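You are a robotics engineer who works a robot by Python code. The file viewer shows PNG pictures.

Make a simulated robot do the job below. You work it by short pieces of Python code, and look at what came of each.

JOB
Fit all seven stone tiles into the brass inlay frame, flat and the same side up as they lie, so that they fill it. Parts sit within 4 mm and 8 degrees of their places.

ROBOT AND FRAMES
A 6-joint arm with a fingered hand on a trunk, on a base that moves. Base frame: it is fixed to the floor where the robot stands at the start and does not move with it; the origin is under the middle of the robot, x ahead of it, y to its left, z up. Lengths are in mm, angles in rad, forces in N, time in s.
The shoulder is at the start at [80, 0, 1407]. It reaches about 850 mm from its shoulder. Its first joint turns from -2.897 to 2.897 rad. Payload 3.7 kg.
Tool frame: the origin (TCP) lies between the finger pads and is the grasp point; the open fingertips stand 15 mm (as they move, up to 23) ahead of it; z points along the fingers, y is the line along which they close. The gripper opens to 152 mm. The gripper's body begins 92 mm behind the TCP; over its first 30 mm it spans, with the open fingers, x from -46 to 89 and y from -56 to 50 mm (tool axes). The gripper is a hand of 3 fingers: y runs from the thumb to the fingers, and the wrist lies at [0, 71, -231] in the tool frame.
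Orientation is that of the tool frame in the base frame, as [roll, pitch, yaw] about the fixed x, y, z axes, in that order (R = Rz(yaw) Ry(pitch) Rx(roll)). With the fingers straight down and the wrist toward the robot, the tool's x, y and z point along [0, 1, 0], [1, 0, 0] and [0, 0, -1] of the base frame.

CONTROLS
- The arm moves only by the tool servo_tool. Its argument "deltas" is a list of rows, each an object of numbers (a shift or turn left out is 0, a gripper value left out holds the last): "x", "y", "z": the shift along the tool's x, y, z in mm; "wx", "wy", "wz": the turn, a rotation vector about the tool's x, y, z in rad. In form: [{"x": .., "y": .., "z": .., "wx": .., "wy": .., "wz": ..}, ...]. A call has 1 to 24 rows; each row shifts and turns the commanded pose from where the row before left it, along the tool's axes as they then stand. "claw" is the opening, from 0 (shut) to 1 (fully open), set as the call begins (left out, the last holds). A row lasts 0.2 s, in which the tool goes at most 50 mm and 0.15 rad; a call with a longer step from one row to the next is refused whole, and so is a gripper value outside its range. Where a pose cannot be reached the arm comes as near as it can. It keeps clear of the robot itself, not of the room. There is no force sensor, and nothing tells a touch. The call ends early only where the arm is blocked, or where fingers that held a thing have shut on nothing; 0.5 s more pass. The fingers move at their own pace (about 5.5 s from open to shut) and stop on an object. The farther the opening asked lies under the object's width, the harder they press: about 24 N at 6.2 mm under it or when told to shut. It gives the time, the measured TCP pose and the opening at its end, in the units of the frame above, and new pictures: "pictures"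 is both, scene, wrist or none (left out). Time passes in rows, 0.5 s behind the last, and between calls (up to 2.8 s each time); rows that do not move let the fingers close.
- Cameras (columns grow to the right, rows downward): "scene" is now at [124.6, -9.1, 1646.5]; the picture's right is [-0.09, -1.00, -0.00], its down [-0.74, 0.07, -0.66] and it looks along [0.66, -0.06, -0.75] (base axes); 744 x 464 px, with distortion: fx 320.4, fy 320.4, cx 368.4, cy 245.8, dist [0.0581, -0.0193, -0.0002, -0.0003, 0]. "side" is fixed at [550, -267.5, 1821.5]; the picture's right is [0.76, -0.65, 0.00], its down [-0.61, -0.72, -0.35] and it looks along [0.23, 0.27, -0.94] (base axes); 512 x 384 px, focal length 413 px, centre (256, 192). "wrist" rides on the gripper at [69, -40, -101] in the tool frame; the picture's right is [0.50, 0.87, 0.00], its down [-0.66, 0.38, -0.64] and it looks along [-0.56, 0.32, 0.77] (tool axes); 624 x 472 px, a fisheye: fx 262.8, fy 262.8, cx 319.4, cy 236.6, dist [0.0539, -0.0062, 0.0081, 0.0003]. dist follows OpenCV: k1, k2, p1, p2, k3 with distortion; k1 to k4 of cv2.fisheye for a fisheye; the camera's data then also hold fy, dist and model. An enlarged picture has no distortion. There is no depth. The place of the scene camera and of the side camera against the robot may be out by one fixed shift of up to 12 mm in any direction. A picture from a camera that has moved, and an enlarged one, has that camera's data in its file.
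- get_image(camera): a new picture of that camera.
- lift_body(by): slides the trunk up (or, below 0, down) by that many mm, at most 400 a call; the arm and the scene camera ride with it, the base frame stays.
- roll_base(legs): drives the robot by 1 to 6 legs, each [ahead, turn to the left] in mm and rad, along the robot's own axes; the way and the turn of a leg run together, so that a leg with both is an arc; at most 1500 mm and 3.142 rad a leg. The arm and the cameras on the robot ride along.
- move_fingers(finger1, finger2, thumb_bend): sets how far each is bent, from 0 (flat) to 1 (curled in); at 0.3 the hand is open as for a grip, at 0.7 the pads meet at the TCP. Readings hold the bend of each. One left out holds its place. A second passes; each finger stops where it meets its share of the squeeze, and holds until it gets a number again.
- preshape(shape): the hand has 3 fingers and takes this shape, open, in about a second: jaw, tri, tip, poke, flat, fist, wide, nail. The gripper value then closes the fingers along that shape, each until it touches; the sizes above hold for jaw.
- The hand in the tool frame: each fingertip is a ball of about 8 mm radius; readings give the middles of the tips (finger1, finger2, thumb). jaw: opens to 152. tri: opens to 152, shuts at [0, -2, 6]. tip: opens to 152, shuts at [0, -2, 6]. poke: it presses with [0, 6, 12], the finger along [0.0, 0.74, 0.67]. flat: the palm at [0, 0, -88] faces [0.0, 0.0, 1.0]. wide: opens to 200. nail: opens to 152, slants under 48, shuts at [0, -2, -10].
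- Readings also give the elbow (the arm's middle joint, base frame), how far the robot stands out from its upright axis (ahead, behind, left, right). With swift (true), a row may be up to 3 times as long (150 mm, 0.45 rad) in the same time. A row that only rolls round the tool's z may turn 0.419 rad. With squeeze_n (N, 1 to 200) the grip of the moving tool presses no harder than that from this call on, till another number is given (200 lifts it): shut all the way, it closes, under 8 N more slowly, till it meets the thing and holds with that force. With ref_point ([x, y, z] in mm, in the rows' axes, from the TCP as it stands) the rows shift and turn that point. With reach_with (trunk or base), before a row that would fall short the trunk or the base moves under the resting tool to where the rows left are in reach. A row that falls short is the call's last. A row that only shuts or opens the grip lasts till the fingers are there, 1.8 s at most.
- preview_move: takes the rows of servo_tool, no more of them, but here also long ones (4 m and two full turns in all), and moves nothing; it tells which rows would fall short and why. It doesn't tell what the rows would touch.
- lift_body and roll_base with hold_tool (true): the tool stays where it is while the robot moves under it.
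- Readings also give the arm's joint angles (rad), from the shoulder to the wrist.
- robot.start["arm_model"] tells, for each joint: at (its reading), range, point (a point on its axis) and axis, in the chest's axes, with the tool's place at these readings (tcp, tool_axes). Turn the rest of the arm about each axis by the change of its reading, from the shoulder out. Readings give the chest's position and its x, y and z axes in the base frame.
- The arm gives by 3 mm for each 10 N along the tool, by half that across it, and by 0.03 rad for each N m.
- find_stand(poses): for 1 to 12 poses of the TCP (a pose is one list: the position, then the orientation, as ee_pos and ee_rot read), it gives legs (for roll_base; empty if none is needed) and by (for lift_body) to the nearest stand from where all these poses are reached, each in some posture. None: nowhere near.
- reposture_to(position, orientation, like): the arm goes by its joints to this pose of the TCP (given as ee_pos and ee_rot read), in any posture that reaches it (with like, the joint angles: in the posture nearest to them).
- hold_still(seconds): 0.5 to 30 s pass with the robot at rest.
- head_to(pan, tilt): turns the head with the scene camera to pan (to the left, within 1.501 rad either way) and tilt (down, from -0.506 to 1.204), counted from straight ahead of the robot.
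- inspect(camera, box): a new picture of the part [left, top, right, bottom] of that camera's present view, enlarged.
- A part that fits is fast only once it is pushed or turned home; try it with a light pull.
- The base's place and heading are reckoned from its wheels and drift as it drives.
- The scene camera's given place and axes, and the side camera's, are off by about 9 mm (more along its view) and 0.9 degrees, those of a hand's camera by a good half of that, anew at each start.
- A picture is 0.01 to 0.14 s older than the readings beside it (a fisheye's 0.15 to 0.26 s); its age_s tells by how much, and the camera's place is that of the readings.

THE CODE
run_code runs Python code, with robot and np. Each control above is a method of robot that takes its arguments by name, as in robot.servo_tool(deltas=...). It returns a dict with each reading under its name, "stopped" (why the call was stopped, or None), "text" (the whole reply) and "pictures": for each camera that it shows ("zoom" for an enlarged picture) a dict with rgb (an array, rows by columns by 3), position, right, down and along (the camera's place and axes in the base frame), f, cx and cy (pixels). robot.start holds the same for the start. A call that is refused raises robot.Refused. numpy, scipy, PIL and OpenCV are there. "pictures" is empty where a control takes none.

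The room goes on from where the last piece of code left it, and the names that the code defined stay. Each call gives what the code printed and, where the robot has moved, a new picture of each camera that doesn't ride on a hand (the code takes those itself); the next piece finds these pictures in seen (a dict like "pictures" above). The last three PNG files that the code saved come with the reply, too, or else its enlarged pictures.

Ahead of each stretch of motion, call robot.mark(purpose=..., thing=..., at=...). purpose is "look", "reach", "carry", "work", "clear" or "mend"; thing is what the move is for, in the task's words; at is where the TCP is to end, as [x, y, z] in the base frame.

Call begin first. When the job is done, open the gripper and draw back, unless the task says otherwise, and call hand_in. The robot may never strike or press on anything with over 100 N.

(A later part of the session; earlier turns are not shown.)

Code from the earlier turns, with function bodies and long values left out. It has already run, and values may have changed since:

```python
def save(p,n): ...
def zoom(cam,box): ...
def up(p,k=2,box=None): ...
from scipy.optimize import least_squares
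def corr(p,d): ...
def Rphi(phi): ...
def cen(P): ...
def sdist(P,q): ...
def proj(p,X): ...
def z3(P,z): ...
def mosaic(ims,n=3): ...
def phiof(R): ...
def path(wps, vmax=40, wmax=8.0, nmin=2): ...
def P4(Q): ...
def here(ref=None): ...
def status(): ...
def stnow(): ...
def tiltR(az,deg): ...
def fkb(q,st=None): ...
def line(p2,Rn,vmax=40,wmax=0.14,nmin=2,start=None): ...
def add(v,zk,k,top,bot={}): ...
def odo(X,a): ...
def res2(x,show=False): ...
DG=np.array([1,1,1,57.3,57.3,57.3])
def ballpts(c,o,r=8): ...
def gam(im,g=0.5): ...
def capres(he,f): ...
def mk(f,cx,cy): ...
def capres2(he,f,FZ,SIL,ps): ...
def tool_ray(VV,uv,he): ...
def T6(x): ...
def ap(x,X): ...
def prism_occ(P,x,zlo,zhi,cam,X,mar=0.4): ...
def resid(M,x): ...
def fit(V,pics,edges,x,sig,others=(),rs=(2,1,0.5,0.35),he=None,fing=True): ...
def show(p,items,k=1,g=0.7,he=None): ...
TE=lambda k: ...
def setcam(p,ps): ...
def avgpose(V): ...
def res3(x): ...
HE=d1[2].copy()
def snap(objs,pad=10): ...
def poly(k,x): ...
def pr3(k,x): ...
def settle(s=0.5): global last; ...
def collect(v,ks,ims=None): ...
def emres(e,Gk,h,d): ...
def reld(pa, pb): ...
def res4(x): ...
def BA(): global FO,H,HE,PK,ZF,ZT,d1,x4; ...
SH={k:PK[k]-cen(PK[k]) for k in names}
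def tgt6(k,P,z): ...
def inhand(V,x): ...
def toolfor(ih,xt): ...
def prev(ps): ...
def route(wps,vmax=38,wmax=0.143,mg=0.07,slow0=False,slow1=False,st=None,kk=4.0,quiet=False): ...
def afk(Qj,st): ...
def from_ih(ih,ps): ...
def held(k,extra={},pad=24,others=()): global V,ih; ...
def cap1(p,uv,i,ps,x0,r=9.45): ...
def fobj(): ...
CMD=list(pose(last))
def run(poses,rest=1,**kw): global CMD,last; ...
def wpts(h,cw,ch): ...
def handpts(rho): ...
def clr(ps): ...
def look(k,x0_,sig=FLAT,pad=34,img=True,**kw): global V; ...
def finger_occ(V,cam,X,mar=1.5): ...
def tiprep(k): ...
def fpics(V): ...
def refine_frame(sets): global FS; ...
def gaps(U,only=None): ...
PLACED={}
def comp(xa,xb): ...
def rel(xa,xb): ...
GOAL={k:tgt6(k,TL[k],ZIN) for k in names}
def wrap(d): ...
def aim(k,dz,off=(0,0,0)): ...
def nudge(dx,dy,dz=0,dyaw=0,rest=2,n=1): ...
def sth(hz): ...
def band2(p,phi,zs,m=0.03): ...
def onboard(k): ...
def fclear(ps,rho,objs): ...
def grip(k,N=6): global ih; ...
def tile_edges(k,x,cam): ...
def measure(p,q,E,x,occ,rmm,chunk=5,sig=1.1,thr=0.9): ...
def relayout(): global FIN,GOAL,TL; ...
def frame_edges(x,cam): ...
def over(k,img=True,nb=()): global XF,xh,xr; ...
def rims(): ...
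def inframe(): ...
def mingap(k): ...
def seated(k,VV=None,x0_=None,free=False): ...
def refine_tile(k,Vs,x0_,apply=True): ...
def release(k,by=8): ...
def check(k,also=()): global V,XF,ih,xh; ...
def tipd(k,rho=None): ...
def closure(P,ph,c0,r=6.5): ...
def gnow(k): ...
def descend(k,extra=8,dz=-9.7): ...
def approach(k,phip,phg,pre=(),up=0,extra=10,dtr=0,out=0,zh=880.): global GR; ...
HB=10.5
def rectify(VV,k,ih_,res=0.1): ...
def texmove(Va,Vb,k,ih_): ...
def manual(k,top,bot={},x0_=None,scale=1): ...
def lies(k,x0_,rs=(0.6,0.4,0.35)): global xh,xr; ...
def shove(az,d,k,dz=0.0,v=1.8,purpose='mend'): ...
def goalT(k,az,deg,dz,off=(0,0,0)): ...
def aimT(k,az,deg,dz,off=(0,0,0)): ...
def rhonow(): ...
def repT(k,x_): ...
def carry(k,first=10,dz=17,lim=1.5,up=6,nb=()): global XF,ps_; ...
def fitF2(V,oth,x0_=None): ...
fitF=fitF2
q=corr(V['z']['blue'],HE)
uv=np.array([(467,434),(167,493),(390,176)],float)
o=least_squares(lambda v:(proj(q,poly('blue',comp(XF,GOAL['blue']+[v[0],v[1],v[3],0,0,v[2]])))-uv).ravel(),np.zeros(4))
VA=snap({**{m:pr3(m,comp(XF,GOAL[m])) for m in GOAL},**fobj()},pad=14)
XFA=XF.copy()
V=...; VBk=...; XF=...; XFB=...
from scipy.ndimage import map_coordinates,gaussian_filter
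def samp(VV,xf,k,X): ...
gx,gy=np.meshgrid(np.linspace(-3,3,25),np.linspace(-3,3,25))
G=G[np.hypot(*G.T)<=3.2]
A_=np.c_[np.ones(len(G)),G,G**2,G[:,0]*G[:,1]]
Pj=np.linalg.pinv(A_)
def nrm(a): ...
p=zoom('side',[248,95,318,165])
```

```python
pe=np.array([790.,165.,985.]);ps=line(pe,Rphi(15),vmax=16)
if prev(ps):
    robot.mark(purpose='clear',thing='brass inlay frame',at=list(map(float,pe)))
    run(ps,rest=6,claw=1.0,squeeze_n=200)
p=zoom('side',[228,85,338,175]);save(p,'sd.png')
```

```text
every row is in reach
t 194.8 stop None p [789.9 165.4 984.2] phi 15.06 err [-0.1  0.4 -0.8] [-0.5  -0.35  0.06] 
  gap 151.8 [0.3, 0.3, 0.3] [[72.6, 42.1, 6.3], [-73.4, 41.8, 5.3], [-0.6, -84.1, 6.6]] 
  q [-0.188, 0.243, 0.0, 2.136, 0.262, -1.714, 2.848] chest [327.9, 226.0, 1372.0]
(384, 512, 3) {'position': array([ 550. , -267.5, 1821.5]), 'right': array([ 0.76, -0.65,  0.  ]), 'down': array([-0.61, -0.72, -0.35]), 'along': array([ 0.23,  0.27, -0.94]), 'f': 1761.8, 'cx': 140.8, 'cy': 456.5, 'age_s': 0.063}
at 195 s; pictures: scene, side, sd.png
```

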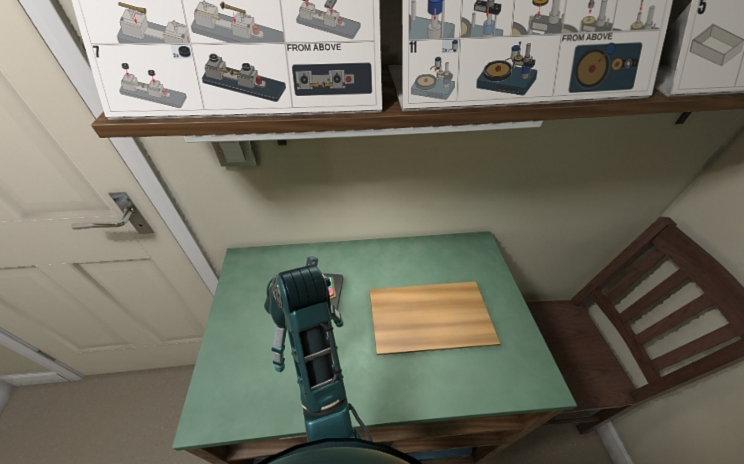

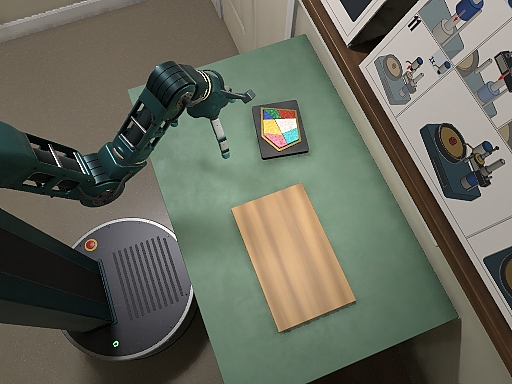

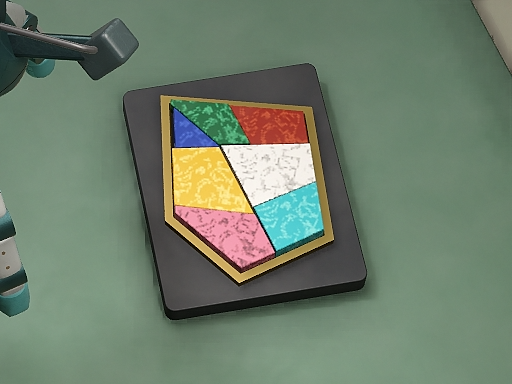

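Request:
hand_in()

```text
Handed in.
```

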